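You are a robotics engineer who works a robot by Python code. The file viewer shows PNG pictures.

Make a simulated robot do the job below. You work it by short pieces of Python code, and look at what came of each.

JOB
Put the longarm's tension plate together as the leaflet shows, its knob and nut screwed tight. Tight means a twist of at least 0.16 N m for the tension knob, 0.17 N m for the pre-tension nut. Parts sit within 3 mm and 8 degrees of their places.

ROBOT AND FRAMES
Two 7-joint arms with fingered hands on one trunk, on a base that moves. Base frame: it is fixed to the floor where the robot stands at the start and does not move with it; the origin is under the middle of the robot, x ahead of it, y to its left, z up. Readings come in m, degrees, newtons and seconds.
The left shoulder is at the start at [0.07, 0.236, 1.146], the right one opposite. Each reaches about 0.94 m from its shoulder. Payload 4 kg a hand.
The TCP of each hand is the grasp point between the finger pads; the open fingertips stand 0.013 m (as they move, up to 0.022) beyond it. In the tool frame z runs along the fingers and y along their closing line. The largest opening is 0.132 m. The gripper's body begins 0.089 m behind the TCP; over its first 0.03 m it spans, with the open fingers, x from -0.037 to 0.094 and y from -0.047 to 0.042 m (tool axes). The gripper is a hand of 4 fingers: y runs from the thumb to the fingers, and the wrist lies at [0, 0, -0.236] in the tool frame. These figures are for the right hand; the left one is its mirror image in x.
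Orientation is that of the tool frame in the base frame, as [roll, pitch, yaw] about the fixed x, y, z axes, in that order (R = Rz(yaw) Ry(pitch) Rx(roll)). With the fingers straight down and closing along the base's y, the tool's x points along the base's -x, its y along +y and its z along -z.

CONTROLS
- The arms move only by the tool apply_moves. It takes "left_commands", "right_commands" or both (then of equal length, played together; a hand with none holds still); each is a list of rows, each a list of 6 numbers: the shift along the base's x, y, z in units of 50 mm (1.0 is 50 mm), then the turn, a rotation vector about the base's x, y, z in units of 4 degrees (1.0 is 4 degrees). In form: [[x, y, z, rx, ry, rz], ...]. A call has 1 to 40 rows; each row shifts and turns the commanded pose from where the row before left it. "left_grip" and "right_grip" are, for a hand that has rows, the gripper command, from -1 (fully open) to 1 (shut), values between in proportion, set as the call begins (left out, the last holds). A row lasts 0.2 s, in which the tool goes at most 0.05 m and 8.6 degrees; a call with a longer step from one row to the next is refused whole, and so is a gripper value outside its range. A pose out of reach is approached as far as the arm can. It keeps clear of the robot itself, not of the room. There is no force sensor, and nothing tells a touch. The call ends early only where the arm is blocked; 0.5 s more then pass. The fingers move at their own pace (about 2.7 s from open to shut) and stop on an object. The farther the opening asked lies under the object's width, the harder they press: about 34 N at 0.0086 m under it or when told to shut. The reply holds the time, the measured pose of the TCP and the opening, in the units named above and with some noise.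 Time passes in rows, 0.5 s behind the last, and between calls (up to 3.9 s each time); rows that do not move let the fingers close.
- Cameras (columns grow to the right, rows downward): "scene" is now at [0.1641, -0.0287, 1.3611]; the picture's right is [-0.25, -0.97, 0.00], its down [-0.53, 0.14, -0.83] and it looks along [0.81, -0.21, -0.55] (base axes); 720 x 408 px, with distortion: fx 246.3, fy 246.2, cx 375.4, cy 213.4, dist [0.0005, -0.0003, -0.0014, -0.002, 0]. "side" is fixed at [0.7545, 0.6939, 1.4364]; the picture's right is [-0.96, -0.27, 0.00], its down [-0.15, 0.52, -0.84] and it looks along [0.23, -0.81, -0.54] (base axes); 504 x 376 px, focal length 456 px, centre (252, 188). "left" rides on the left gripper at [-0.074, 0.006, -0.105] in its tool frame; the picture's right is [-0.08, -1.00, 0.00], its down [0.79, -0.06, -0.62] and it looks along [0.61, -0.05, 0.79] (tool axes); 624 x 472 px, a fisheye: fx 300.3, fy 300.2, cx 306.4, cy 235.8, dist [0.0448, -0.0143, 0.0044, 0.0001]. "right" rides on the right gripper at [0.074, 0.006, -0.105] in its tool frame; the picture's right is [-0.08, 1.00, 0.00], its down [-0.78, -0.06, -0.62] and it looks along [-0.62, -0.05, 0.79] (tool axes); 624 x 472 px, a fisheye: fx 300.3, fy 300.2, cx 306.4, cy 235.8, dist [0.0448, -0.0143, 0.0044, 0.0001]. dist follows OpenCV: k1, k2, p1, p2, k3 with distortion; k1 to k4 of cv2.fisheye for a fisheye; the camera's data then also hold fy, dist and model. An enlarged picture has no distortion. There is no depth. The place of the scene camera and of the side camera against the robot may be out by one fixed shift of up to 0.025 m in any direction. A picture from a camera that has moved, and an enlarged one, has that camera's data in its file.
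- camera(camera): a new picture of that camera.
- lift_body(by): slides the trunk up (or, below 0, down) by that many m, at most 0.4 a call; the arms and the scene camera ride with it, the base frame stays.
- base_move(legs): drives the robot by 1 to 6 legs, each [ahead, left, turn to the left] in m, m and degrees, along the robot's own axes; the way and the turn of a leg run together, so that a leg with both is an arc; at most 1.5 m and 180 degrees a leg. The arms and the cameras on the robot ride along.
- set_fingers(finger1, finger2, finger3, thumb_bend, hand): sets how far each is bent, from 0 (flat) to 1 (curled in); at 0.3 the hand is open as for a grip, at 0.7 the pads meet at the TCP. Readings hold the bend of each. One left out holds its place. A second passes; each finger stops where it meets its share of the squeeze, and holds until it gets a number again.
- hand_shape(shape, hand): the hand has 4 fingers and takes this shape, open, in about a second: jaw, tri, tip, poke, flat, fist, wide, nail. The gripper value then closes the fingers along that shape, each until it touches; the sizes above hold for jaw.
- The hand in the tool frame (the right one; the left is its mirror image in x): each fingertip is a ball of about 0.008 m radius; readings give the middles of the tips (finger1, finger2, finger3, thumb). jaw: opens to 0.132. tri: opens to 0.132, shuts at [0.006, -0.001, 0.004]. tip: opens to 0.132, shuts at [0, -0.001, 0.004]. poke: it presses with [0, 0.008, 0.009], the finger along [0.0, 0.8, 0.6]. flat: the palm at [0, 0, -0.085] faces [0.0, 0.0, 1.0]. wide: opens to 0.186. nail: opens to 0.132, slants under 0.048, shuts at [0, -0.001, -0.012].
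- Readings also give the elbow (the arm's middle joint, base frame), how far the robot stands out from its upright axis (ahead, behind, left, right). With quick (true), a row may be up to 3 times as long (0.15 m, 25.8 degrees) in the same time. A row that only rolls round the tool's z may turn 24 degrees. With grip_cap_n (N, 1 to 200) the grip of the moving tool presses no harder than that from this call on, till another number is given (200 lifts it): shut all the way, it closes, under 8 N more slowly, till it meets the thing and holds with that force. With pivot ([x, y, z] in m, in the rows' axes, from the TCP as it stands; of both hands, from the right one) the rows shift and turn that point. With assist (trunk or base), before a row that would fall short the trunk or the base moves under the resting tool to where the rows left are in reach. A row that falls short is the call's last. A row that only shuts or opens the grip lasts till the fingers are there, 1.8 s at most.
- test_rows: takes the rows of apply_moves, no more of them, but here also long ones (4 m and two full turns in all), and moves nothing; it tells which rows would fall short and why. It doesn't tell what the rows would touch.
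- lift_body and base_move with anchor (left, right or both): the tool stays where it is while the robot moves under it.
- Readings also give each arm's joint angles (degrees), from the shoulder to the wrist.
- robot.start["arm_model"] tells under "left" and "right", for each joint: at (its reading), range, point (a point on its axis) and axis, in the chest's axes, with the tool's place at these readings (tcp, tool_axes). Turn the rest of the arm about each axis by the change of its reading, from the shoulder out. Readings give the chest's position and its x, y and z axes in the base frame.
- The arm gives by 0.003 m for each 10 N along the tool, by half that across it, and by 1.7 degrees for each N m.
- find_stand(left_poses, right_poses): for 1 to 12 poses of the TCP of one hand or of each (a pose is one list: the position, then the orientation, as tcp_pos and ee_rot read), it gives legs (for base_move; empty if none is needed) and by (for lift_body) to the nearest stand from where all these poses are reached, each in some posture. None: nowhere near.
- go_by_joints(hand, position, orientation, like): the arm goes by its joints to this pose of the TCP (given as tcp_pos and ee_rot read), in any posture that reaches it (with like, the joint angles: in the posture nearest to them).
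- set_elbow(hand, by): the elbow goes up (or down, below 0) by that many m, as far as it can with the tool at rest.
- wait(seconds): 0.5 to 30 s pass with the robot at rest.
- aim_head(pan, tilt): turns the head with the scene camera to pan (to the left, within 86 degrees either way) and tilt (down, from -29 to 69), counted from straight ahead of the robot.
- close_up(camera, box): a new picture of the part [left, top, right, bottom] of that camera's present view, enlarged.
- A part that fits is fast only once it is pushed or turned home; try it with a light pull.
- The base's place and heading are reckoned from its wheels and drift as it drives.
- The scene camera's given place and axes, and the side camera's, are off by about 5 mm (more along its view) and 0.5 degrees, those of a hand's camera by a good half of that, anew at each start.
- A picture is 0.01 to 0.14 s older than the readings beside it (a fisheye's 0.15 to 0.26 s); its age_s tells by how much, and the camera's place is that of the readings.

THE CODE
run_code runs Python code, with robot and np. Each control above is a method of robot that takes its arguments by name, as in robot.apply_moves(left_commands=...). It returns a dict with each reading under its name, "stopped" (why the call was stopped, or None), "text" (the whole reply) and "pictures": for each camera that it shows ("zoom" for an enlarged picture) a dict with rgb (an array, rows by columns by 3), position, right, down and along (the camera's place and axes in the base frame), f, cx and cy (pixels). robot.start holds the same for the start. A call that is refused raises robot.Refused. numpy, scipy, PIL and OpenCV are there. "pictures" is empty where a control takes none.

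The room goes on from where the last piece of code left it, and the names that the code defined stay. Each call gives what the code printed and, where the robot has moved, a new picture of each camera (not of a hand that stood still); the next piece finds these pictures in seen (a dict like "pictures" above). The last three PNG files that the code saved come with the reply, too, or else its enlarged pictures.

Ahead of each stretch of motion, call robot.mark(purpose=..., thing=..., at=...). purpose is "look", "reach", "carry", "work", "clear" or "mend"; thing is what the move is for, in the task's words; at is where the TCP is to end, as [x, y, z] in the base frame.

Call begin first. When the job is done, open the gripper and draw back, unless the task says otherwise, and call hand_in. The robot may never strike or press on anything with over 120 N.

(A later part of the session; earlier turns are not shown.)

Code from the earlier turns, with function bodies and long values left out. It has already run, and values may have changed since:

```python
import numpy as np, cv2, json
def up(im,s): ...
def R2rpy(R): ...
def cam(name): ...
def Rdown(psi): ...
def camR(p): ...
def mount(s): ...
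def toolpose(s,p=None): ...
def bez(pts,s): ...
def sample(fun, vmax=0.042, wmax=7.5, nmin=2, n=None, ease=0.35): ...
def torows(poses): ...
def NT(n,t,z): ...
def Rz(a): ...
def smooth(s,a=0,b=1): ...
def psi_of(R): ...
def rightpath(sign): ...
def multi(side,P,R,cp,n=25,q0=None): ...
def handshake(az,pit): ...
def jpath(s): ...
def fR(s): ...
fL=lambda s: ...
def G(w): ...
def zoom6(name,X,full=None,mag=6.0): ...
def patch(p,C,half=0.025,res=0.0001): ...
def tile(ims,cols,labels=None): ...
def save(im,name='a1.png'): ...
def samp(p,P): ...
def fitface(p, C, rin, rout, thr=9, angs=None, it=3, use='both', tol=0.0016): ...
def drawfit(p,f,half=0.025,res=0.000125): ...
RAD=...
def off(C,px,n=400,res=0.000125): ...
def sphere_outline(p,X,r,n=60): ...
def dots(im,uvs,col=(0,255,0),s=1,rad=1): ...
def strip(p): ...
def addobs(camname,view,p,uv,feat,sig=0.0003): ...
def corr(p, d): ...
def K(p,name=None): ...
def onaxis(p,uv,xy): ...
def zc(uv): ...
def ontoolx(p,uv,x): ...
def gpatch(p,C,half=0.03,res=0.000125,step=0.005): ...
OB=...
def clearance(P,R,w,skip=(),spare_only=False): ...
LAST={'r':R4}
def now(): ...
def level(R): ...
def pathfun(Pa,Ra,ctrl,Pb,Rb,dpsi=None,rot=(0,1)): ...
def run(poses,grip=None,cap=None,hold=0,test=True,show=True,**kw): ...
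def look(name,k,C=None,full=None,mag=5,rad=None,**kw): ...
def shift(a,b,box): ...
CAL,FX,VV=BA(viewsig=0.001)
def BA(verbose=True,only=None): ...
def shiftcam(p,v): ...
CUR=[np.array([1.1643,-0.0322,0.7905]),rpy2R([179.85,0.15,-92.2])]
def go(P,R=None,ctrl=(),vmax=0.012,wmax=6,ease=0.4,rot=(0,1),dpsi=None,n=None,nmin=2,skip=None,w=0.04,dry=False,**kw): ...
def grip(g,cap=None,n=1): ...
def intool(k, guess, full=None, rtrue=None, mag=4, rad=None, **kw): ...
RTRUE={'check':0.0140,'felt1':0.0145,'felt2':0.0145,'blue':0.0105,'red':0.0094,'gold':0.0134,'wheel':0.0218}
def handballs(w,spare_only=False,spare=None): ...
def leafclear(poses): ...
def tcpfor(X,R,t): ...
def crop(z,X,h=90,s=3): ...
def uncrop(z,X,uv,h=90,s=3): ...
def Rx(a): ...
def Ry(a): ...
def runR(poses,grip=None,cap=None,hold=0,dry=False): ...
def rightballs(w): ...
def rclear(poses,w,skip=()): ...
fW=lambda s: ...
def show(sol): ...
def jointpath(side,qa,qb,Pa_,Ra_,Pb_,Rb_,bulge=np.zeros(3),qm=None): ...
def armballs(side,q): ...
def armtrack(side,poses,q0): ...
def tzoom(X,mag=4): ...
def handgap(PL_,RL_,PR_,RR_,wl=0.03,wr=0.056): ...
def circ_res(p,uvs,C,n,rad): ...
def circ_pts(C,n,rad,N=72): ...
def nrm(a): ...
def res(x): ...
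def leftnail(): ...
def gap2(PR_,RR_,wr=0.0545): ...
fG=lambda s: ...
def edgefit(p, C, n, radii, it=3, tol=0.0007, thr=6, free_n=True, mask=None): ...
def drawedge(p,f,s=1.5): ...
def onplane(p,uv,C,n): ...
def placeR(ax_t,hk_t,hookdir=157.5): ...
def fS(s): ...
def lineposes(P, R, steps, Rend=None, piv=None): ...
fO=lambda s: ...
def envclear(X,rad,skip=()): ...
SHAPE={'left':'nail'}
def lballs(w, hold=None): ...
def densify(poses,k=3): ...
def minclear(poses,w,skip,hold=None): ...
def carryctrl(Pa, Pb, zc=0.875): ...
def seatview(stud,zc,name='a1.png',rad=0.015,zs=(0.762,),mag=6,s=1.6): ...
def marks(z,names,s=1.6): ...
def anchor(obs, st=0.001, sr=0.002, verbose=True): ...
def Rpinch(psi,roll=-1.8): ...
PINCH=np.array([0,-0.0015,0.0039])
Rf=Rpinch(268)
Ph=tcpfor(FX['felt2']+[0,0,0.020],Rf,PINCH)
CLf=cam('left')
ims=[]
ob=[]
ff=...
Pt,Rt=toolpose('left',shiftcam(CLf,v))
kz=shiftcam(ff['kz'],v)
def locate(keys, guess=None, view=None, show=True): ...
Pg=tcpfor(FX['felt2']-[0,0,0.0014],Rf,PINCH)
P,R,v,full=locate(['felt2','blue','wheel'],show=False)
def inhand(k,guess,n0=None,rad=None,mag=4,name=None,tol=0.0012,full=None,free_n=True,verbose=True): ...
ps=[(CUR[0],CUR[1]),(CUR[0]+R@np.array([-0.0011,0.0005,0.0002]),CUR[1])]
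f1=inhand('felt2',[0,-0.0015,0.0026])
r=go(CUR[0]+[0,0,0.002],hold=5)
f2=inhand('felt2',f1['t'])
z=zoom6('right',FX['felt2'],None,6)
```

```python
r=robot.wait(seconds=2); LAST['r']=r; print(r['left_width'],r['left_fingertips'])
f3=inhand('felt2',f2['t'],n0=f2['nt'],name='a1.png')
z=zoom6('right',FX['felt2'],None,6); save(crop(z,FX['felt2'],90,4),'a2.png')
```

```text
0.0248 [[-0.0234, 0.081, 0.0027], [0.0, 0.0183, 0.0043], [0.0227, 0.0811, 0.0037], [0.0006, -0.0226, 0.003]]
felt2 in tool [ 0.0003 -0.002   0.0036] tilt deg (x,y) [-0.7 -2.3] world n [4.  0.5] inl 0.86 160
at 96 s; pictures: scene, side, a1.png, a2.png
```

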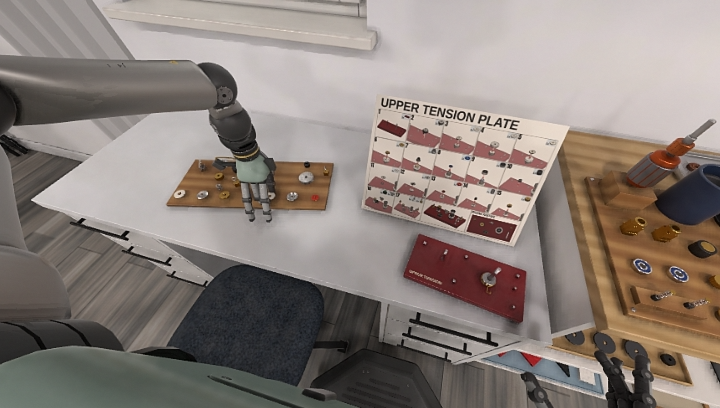

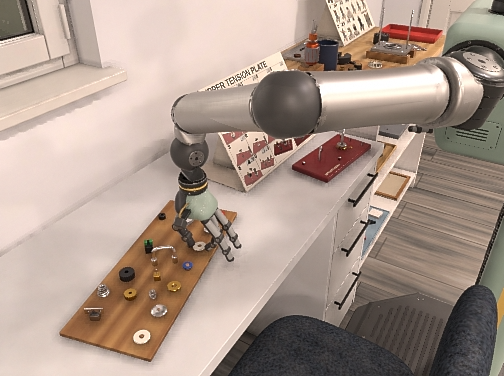

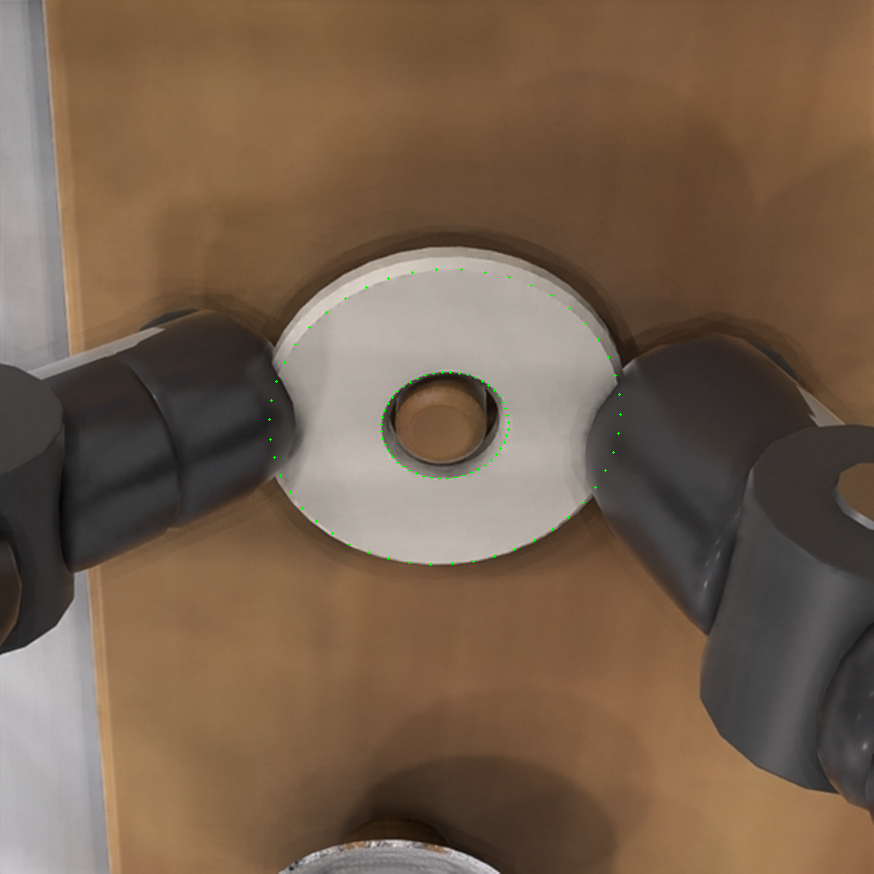

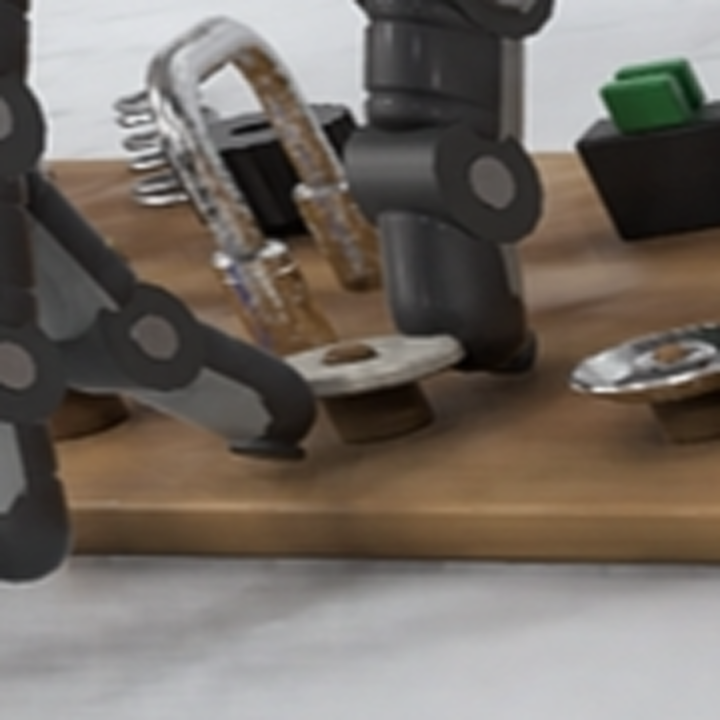

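```python
import time
f=inhand('felt2',[0.0003,-0.002,0.0036],name='a1.png')
save(f['full']['rgb'],'a2.png')
sc=zoom6('scene',FX['felt2'],None,6); save(sc['rgb'],'a3.png')
```

```text
felt2 in tool [ 0.0003 -0.002   0.0036] tilt deg (x,y) [-0.7 -2.2] world n [3.9 0.5] inl 0.86 160
at 96 s; pictures: a1.png, a2.png, a3.png
```

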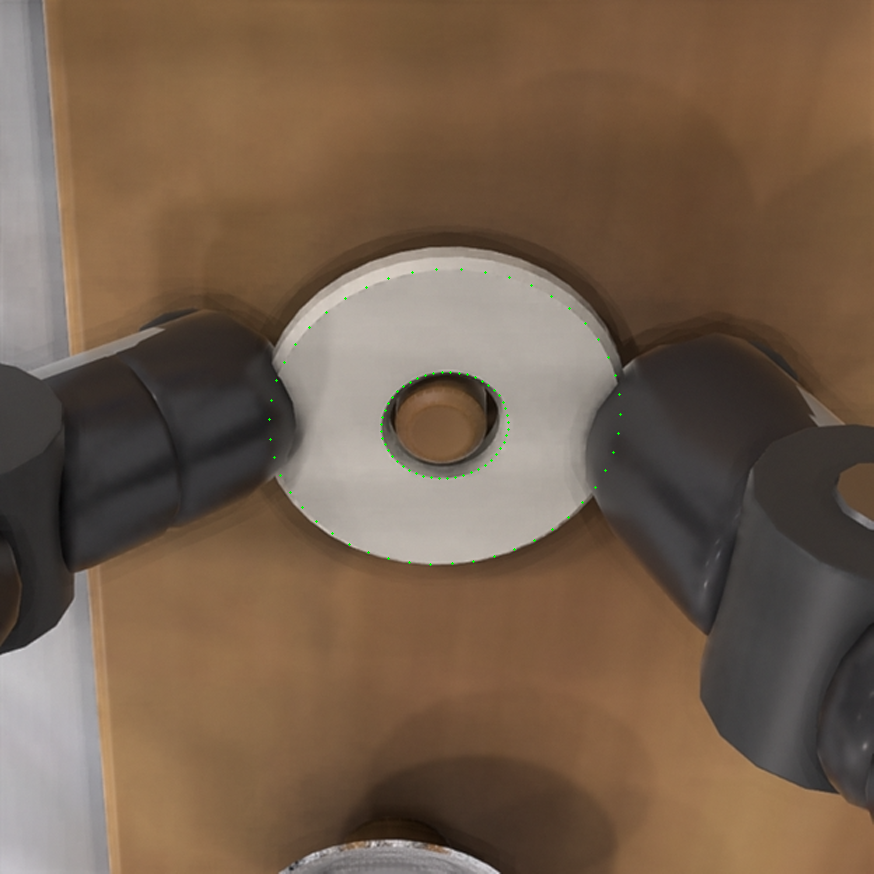

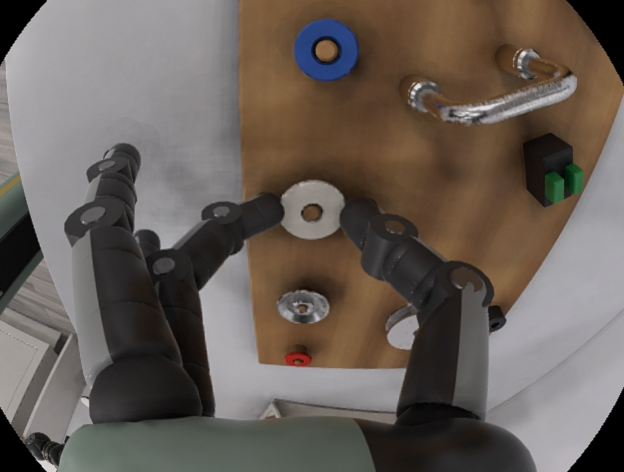

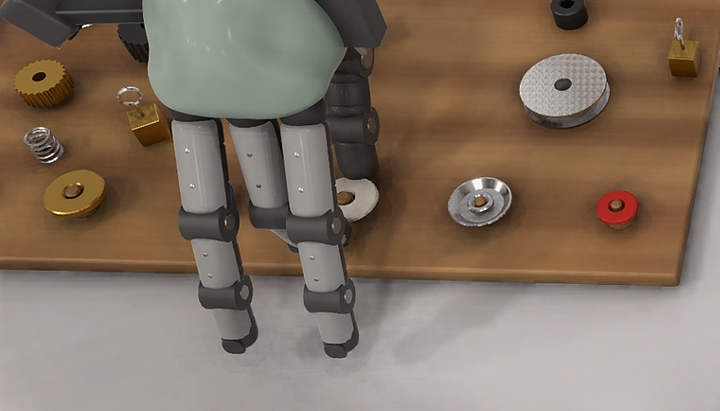

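```python
for i in range(2):
    P,R,v,full=locate(['blue','red'])
    print(R2rpy(R).round(2))
    f=inhand('felt2',[0.0003,-0.002,0.0036],full=full)
    print('felt world',P+R@f['t'], np.degrees((R@f['nt'])[:2]))
save(crop(zoom6('scene',FX['felt2'],None,6),FX['felt2'],60,6),'a2.png')
z=zoom6('side',FX['felt2'],None,6); save(up(z['rgb'],1.6),'a3.png')
```

```text
anchor [-0.28 -0.67 -0.99] [0.03 0.01 0.02] res [0.3 0.2]
true [ 1.0964 -0.0352  0.7644] minus CUR mm [ 0.39 -1.64 -0.58]
[178.31   0.09 -92.1 ]
felt2 in tool [ 0.0003 -0.002   0.0036] tilt deg (x,y) [-0.7 -2.2] world n [3.9 0.5] inl 0.86 159
felt world [ 1.0983 -0.0355  0.7607] [3.9159 0.4558]
poor fit red 0.58 0.01018
anchor [-0.33 -0.56  0.02] [-0.01  0.01 -0.  ] res [0.1]
true [ 1.0963 -0.0351  0.7654] minus CUR mm [ 0.3  -1.6   0.48]
[178.31   0.05 -92.13]
felt2 in tool [ 0.0003 -0.002   0.0036] tilt deg (x,y) [-0.7 -2.2] world n [3.9 0.5] inl 0.86 161
felt world [ 1.0982 -0.0355  0.7618] [3.9458 0.4739]
at 96 s; pictures: fit.png, a2.png, a3.png
```

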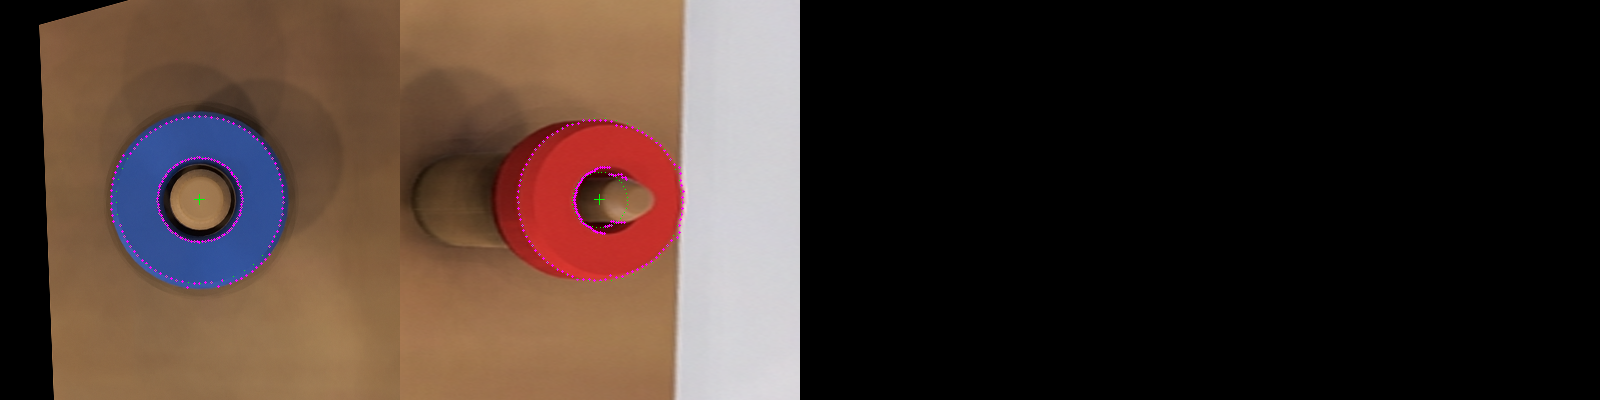

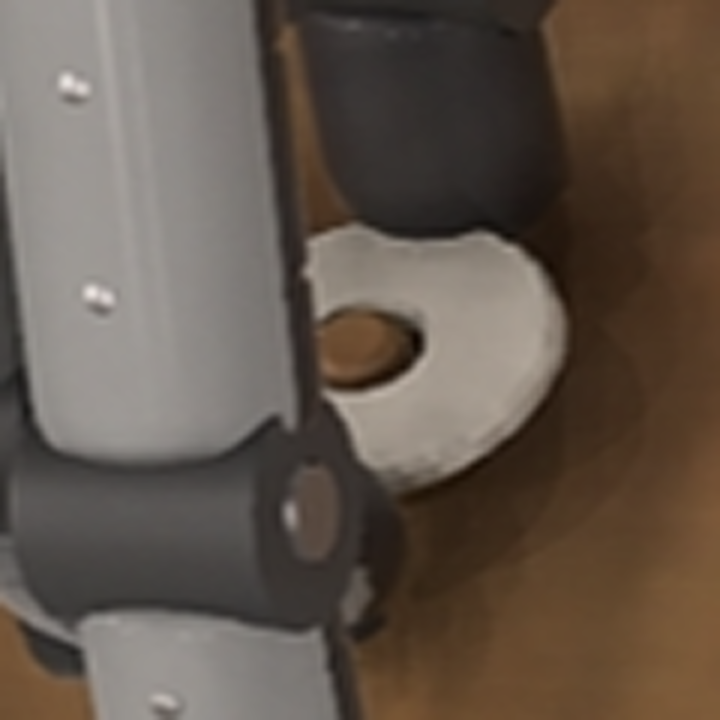

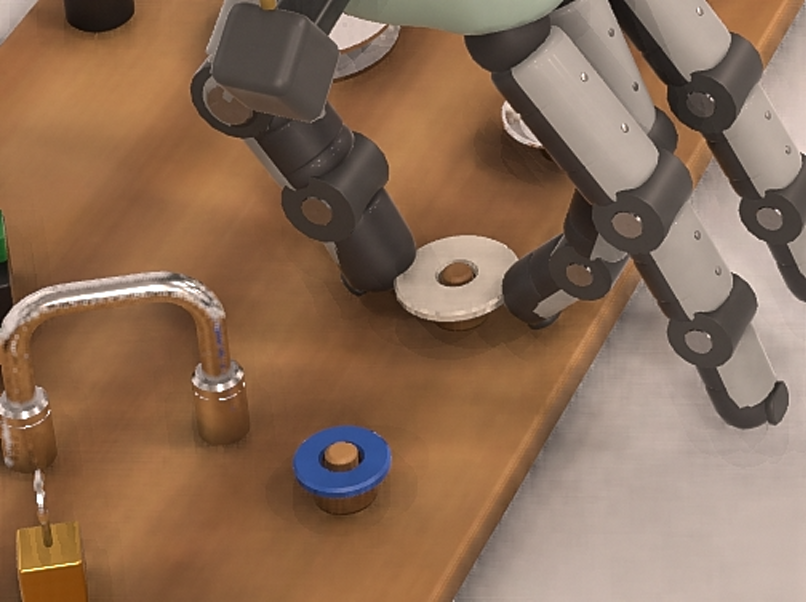

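```python
robot.mark(purpose='mend',thing='felt washer',at=[1.096,-0.0335,0.7626])
r=go([1.096,-0.0335,0.7626],Rpinch(268,-3.1),grip=G(0.035),hold=2)
f=inhand('felt2',[0.0003,-0.002,0.002],name='a1.png')
z=zoom6('side',FX['felt2'],None,6); save(up(z['rgb'],1.6),'a3.png')
```

```text
rows 4 t 97.5 stopped None P [ 1.0964 -0.0349  0.7652] err mm [ 0.41 -1.44  2.57] rpy [177.36  -0.18 -91.73] w 0.0365 tips [-0.0004, 0.0239, 0.0055] [0.0, -0.0271, 0.003] q [105.0, 58.7, -125.7, 88.9, -69.2, 10.0, -48.3]
felt2 in tool [ 0.0003 -0.001   0.0031] tilt deg (x,y) [-0.2  2.4] world n [0.2 0.4] inl 0.92 174
at 97 s; pictures: scene, left, side, a1.png, a3.png
```

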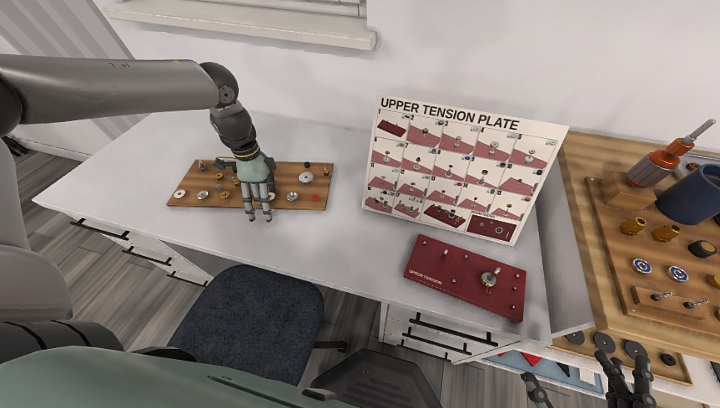

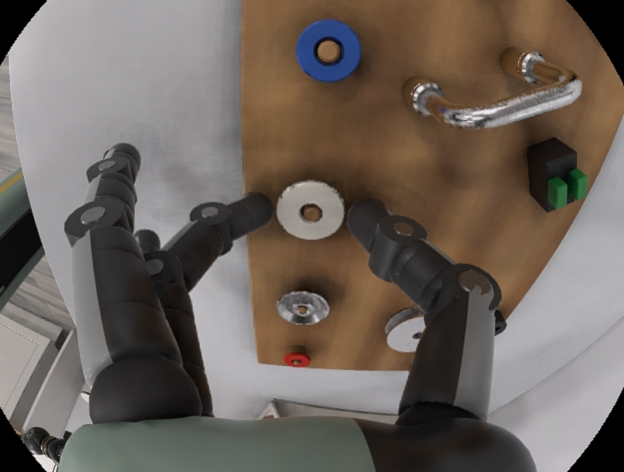

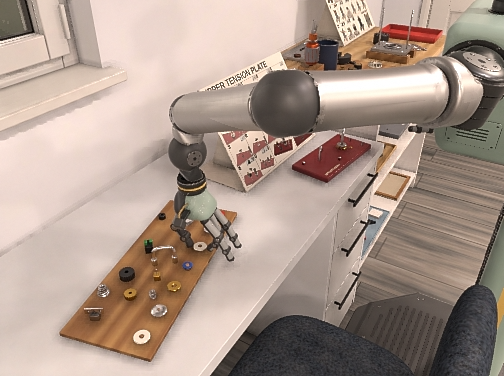

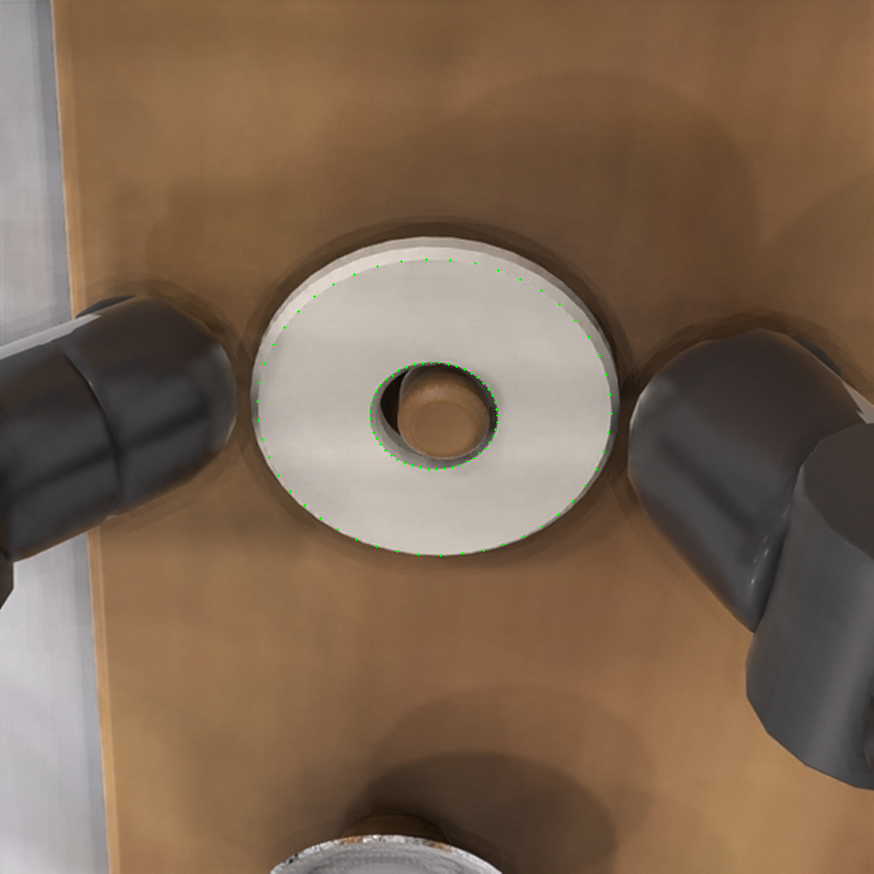

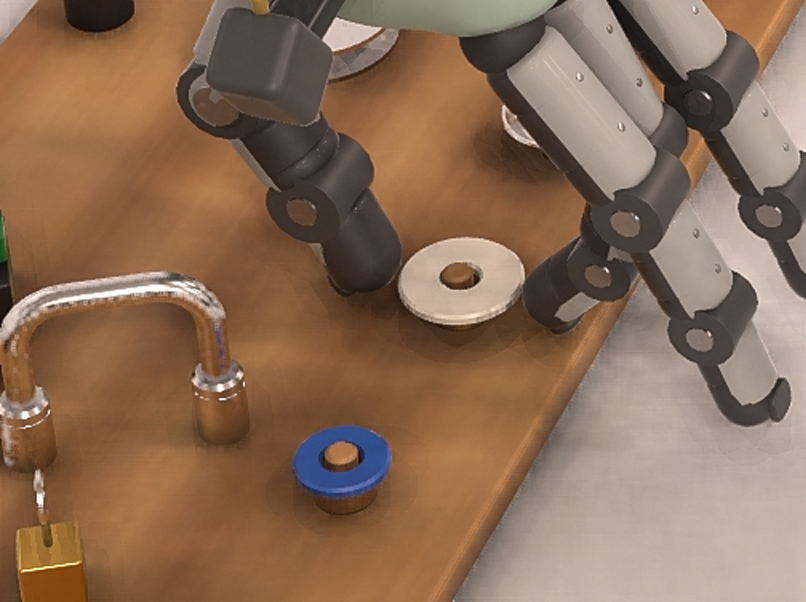

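```python
r=go([1.096,-0.0335,0.7618],Rpinch(268,-3.3),nmin=1)
f=inhand('felt2',[0.0003,-0.001,0.0025])
if f['t'][2]<0.0027:
    r=grip(1.0,cap=8)
    f=inhand('felt2',[0.0003,-0.002,0.0025],name='a1.png')
z=zoom6('side',FX['felt2'],None,6); save(up(z['rgb'],1.6),'a3.png')
```

```text
rows 1 t 98.2 stopped None P [ 1.0974 -0.035   0.7656] err mm [ 1.41 -1.5   3.85] rpy [177.08  -0.17 -91.72] w 0.0372 tips [-0.0004, 0.0239, 0.0055] [-0.0002, -0.0278, 0.0037] q [104.9, 58.4, -125.7, 88.3, -69.4, 10.4, -48.6]
felt2 in tool [ 0.0004 -0.0006  0.0035] tilt deg (x,y) [-0.2  2.8] world n [0.2 0.3] inl 0.92 176
at 98 s; pictures: scene, side, a3.png
```

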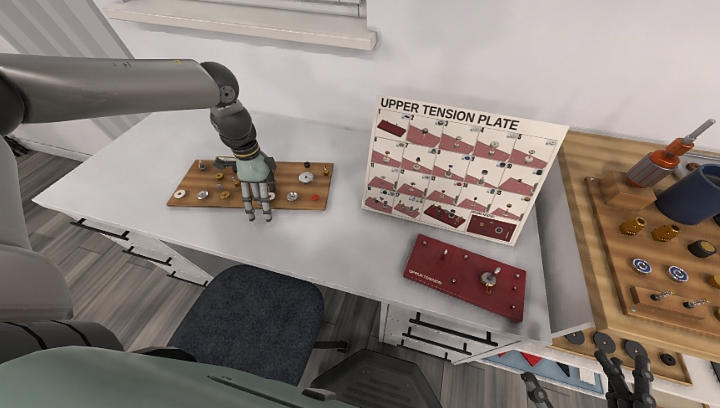

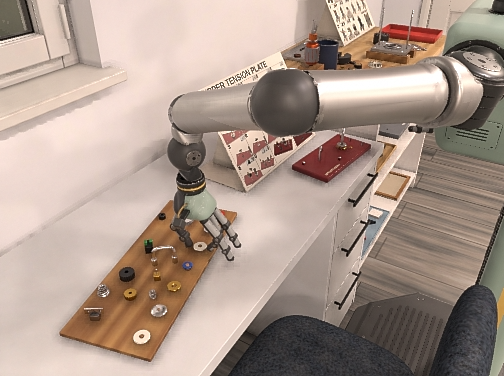

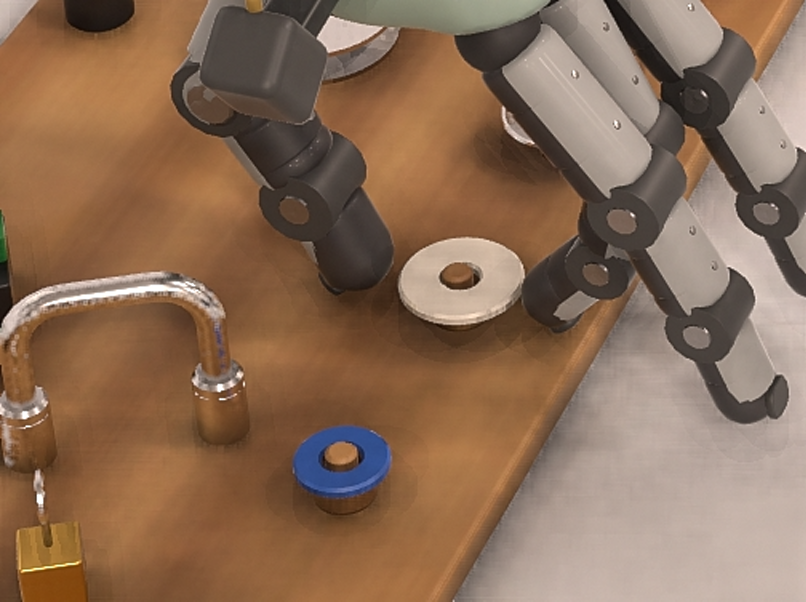

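```python
r=grip(1.0,cap=8)
f=inhand('felt2',[0.0003,-0.002,0.0025],name='a1.png')
z=zoom6('side',FX['felt2'],None,6); save(up(z['rgb'],1.6),'a3.png')
```

```text
t 99.5 stopped None w 0.0233 tips [0.0003, 0.0195, 0.0054] [0.0008, -0.0231, 0.0041] [1.098, -0.0363, 0.7656] [177.3, -0.1, -91.8]
felt2 in tool [-0.     -0.0009  0.0041] tilt deg (x,y) [0.1 3.7] world n [-1.   0.1] inl 0.84 165
at 99 s; pictures: scene, left, side, a1.png, a3.png
```

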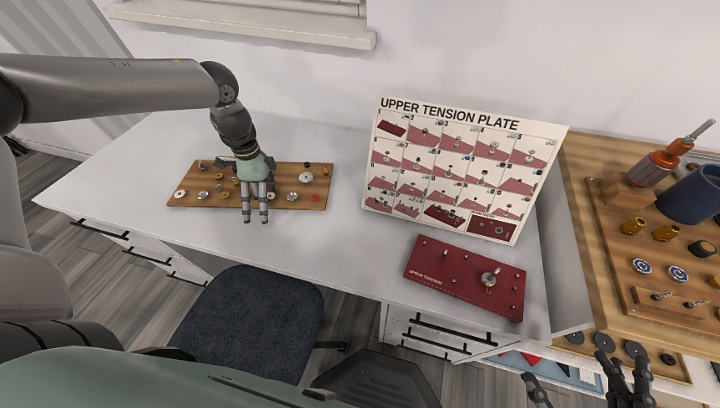

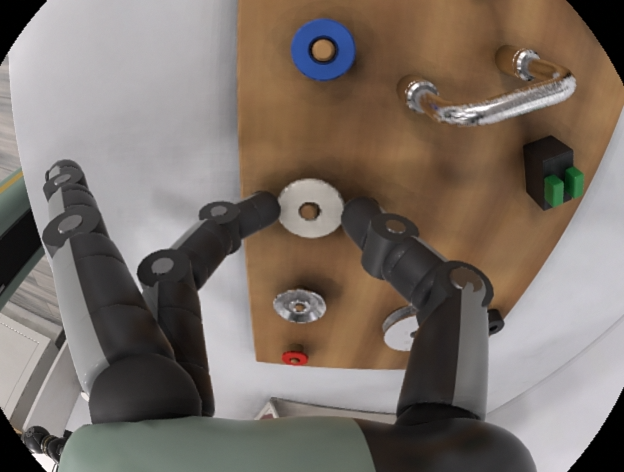

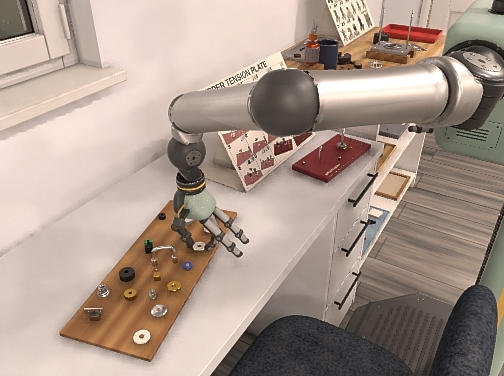

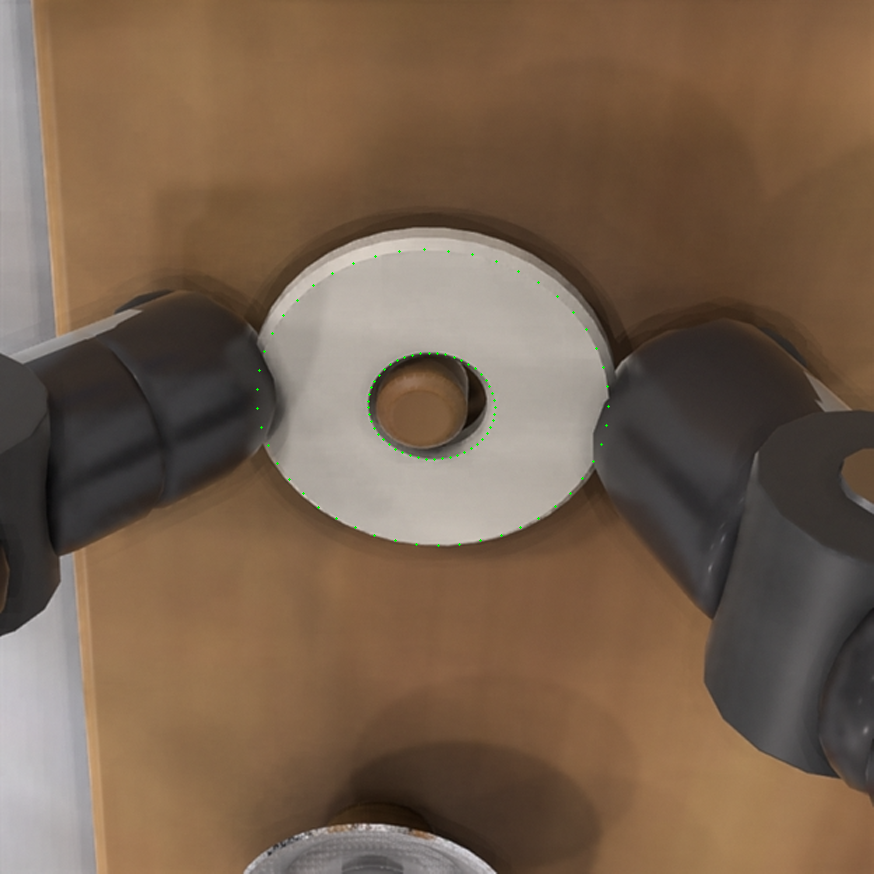

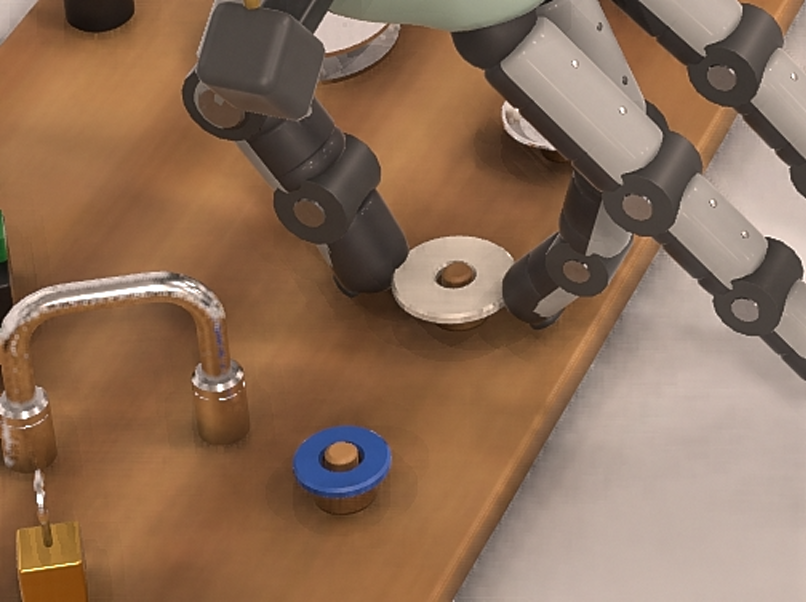

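```python
robot.mark(purpose='carry',thing='felt washer',at=[0.8485,-0.6043,0.838])
r=go([1.096,-0.0335,0.7672],Rpinch(268,-3.3))
f=inhand('felt2',[0.0003,-0.002,0.0035],name='a1.png')
print(r['left_fingertips'],r['left_bend'])
z=zoom6('side',FX['felt2'],None,6); save(up(z['rgb'],1.6),'a3.png')
```

```text
rows 2 t 100.4 stopped None P [ 1.0974 -0.0348  0.7691] err mm [ 1.4  -1.27  1.94] rpy [176.81  -0.16 -91.81] w 0.0222 tips [-0.0001, 0.0155, 0.0038] [-0.0001, -0.0206, 0.0028] q [105.4, 58.5, -125.5, 88.3, -70.2, 10.8, -48.7]
felt2 in tool [ 0.0017 -0.0009  0.0081] tilt deg (x,y) [-10.2  13. ] world n [-9.6 10.7] inl 0.51 96
[[-0.0232, 0.0804, 0.0018], [-0.0001, 0.0155, 0.0038], [0.0228, 0.087, -0.0006], [-0.0001, -0.0206, 0.0028]] [0.23, 0.66, 0.16, 0.62]
at 100 s; pictures: scene, left, side, a1.png, a3.png
```

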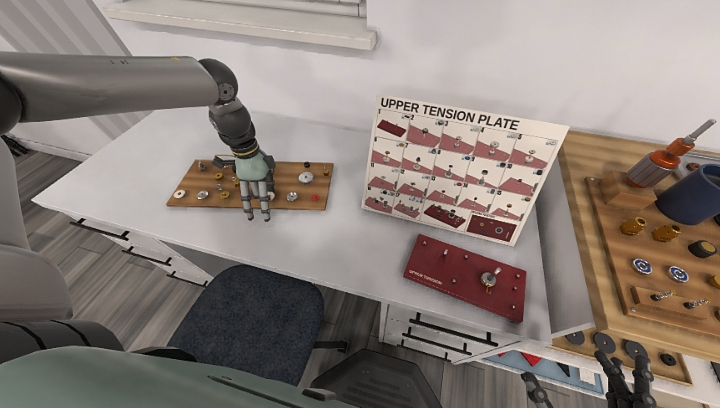

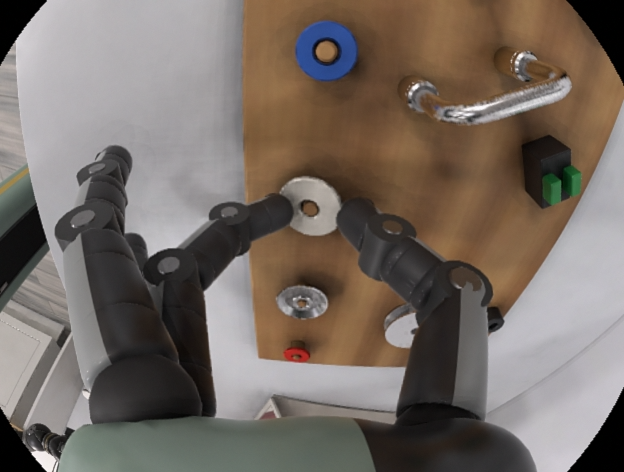

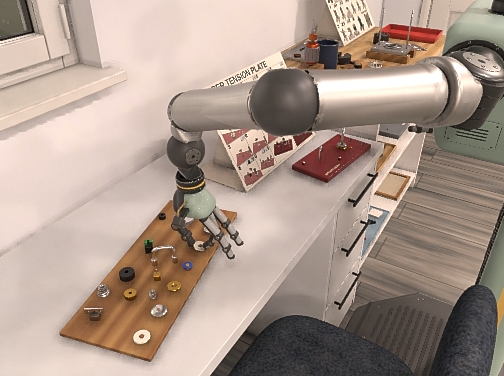

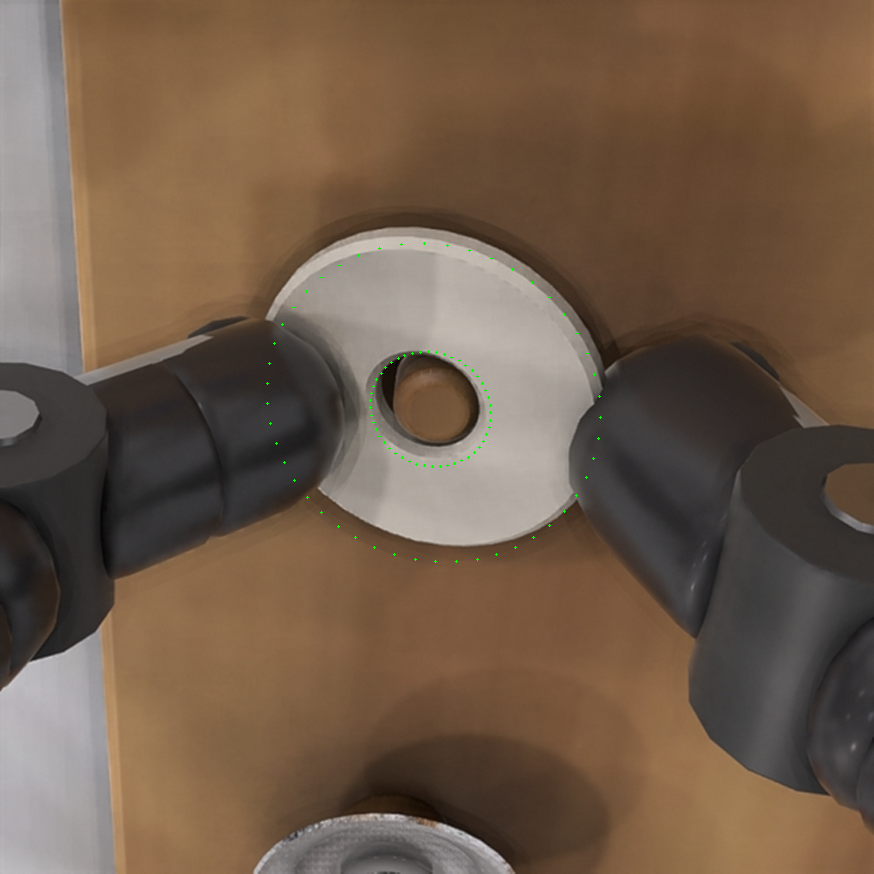

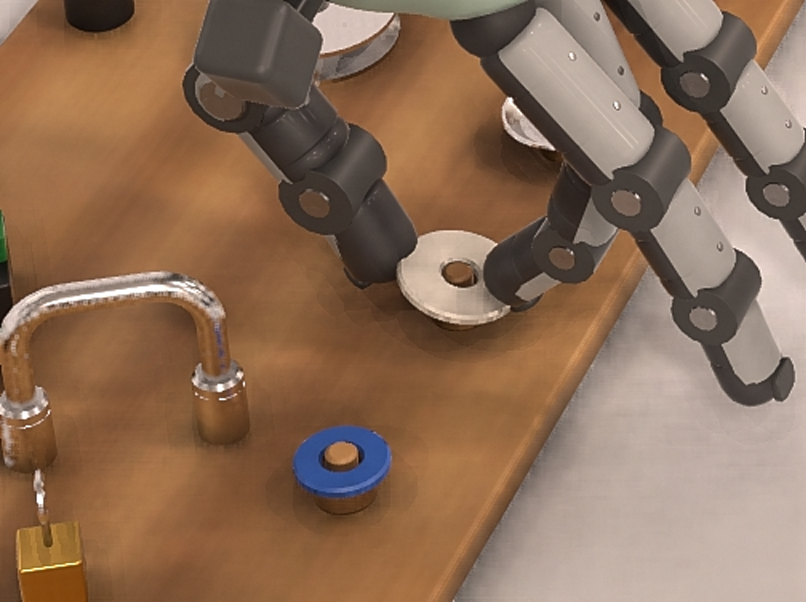

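```python
robot.mark(purpose='mend',thing='felt washer',at=[1.096,-0.0335,0.7485])
P1=np.array([1.096,-0.0335,0.771]); R1=Rpinch(268,-2.0)
print(minclear([(P1,R1),(P1,R1)],0.132,('felt2','pin_felt2')))
poses=[(CUR[0],CUR[1]),(CUR[0],CUR[1])]+sample(pathfun(CUR[0],CUR[1],[],P1,R1),vmax=0.004,wmax=2)[1:]
r=run(poses,grip=G(0.045)); CUR[0],CUR[1]=P1,R1
r=robot.hand_shape(shape='nail',hand='left'); SHAPE['left']='nail'
print(r['left_fingertips'],r['left_width'])
f=inhand('felt2',[0.0003,-0.001,0.010],name='a1.png')
print(f['C'])
z=zoom6('side',FX['felt2'],None,6); save(up(z['rgb'],1.6),'a3.png')
```

```text
(0.0126, 'desk')
rows 4 t 102.7 stopped None P [ 1.0978 -0.0353  0.7717] err mm [ 1.83 -1.82  0.7 ] rpy [178.22  -0.26 -91.69] w 0.0446 tips [-0.0001, 0.0304, 0.005] [0.0004, -0.0325, 0.0039] q [105.9, 59.6, -125.2, 90.1, -69.9, 9.3, -48.0]
[[-0.023, 0.1, -0.0097], [0.0004, 0.0724, 0.0056], [0.0235, 0.0975, -0.0082], [0.0003, -0.0735, 0.0045]] 0.1316
felt2 in tool [ 0.0001 -0.0015  0.0102] tilt deg (x,y) [-0.3  1.7] world n [0.2 0.6] inl 0.93 174
[ 1.0988 -0.0356  0.7613]
at 104 s; pictures: scene, left, side, a1.png, a3.png
```

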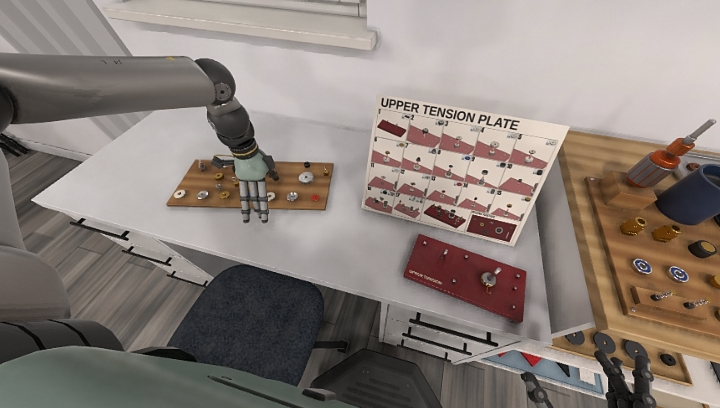

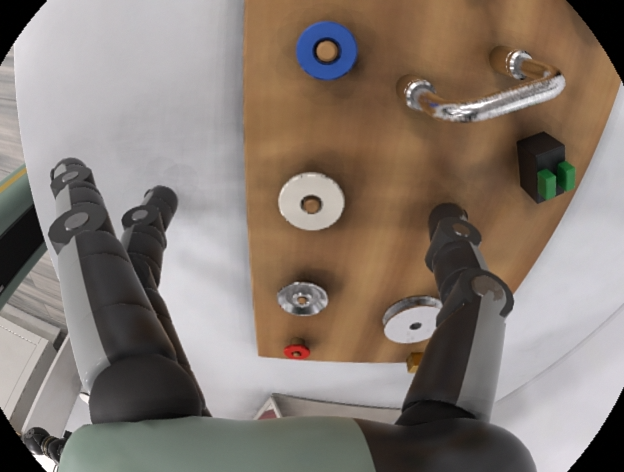

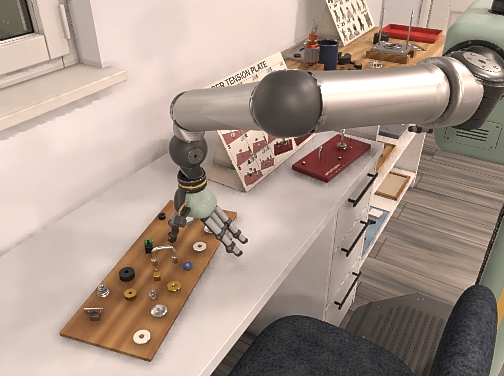

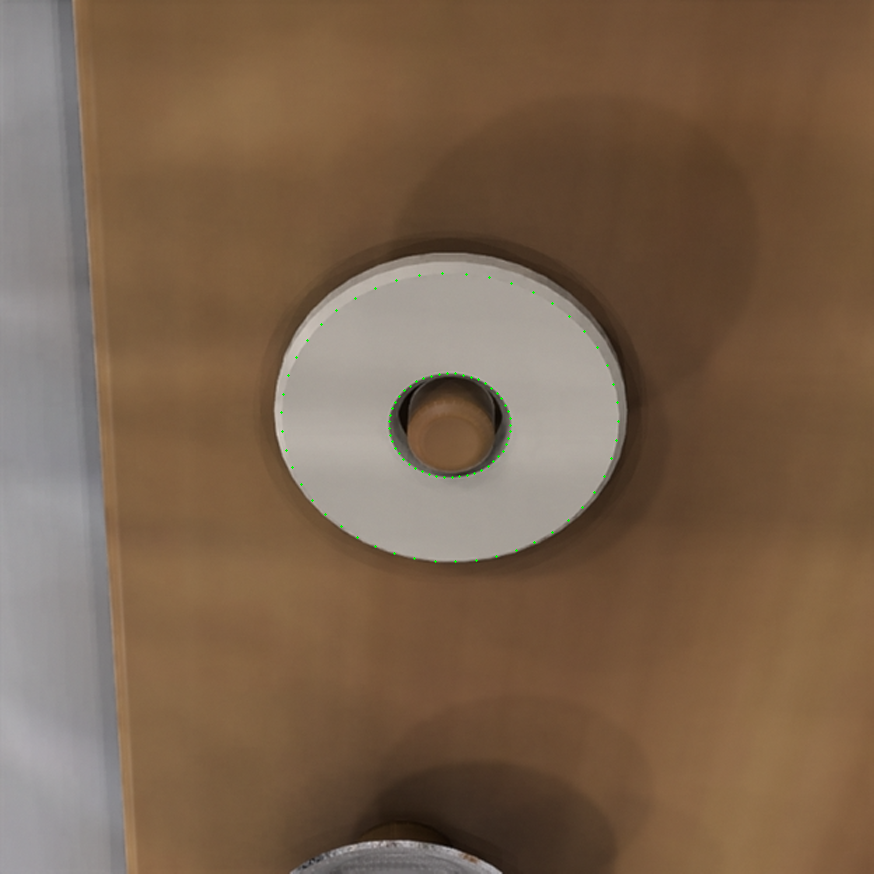

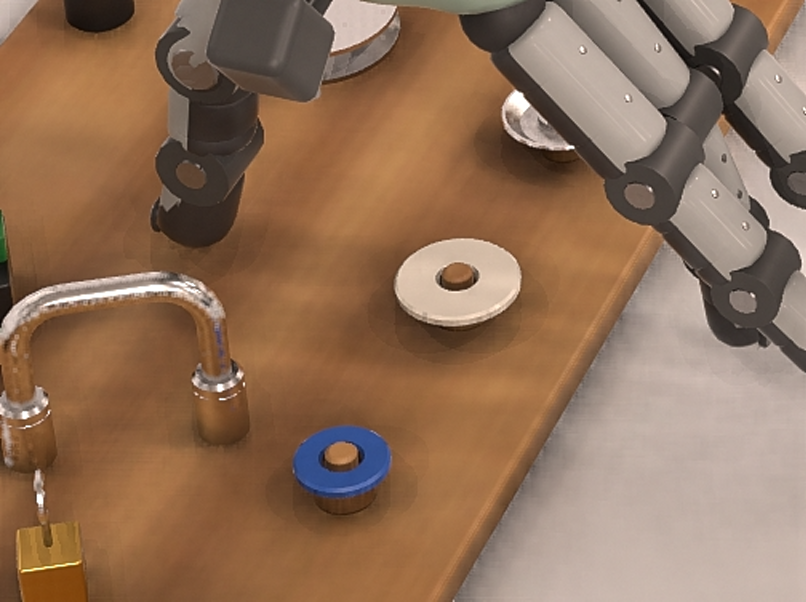

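```python
r=grip(G(0.038),cap=8)
print(r['left_fingertips'],r['left_bend'])
```

```text
t 106.7 stopped None w 0.0378 tips [0.0, 0.0263, -0.0109] [0.0005, -0.0295, -0.0121] [1.0968, -0.0353, 0.7725] [178.1, -0.2, -91.7]
[[-0.0239, 0.1013, -0.0127], [0.0, 0.0263, -0.0109], [0.0229, 0.1024, -0.0107], [0.0005, -0.0295, -0.0121]] [0.02, 0.63, 0.01, 0.45]
at 107 s; pictures: scene, left, side
```

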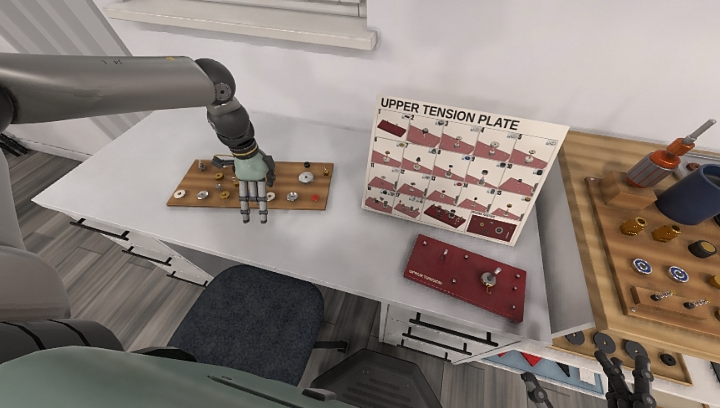

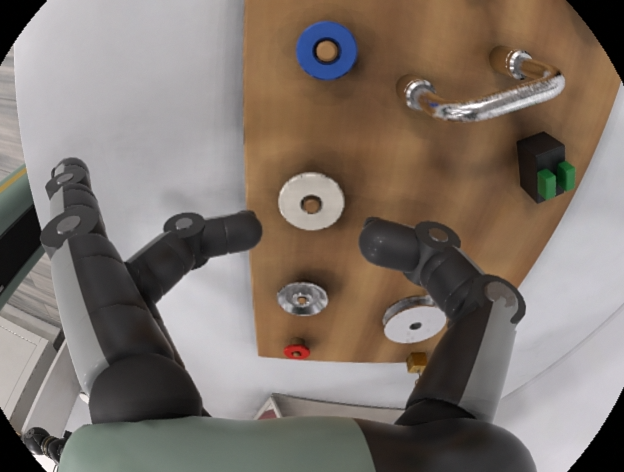

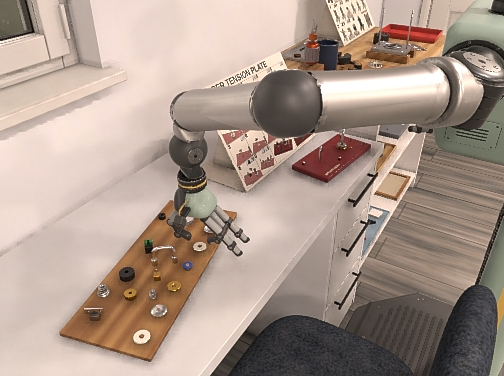

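```python
full=cam('left'); Pt,Rt=toolpose('left',full)
tf=np.array([0,0.0263,-0.0109]); tt=np.array([0.0003,-0.0295,-0.0121])
ims=[]
for t,rr in ((tf,0.008),(tt,0.0098)):
    X=Pt+Rt@t; z=zoom6('left',X,full,6); kz=K(z); im=z['rgb'].copy()
    dots(im,sphere_outline(kz,X,rr,40)); ims.append(im)
save(tile(ims,2),'a1.png')
X=Pt+Rt@np.array([0,0,-0.005])
z=zoom6('side',X,None,6); kz=K(z); im=up(z['rgb'],2.4)
save(im,'a2.png')
z=zoom6('scene',X,None,6); save(up(z['rgb'],1.5),'a3.png')
```

```text
at 107 s; pictures: a1.png, a2.png, a3.png
```

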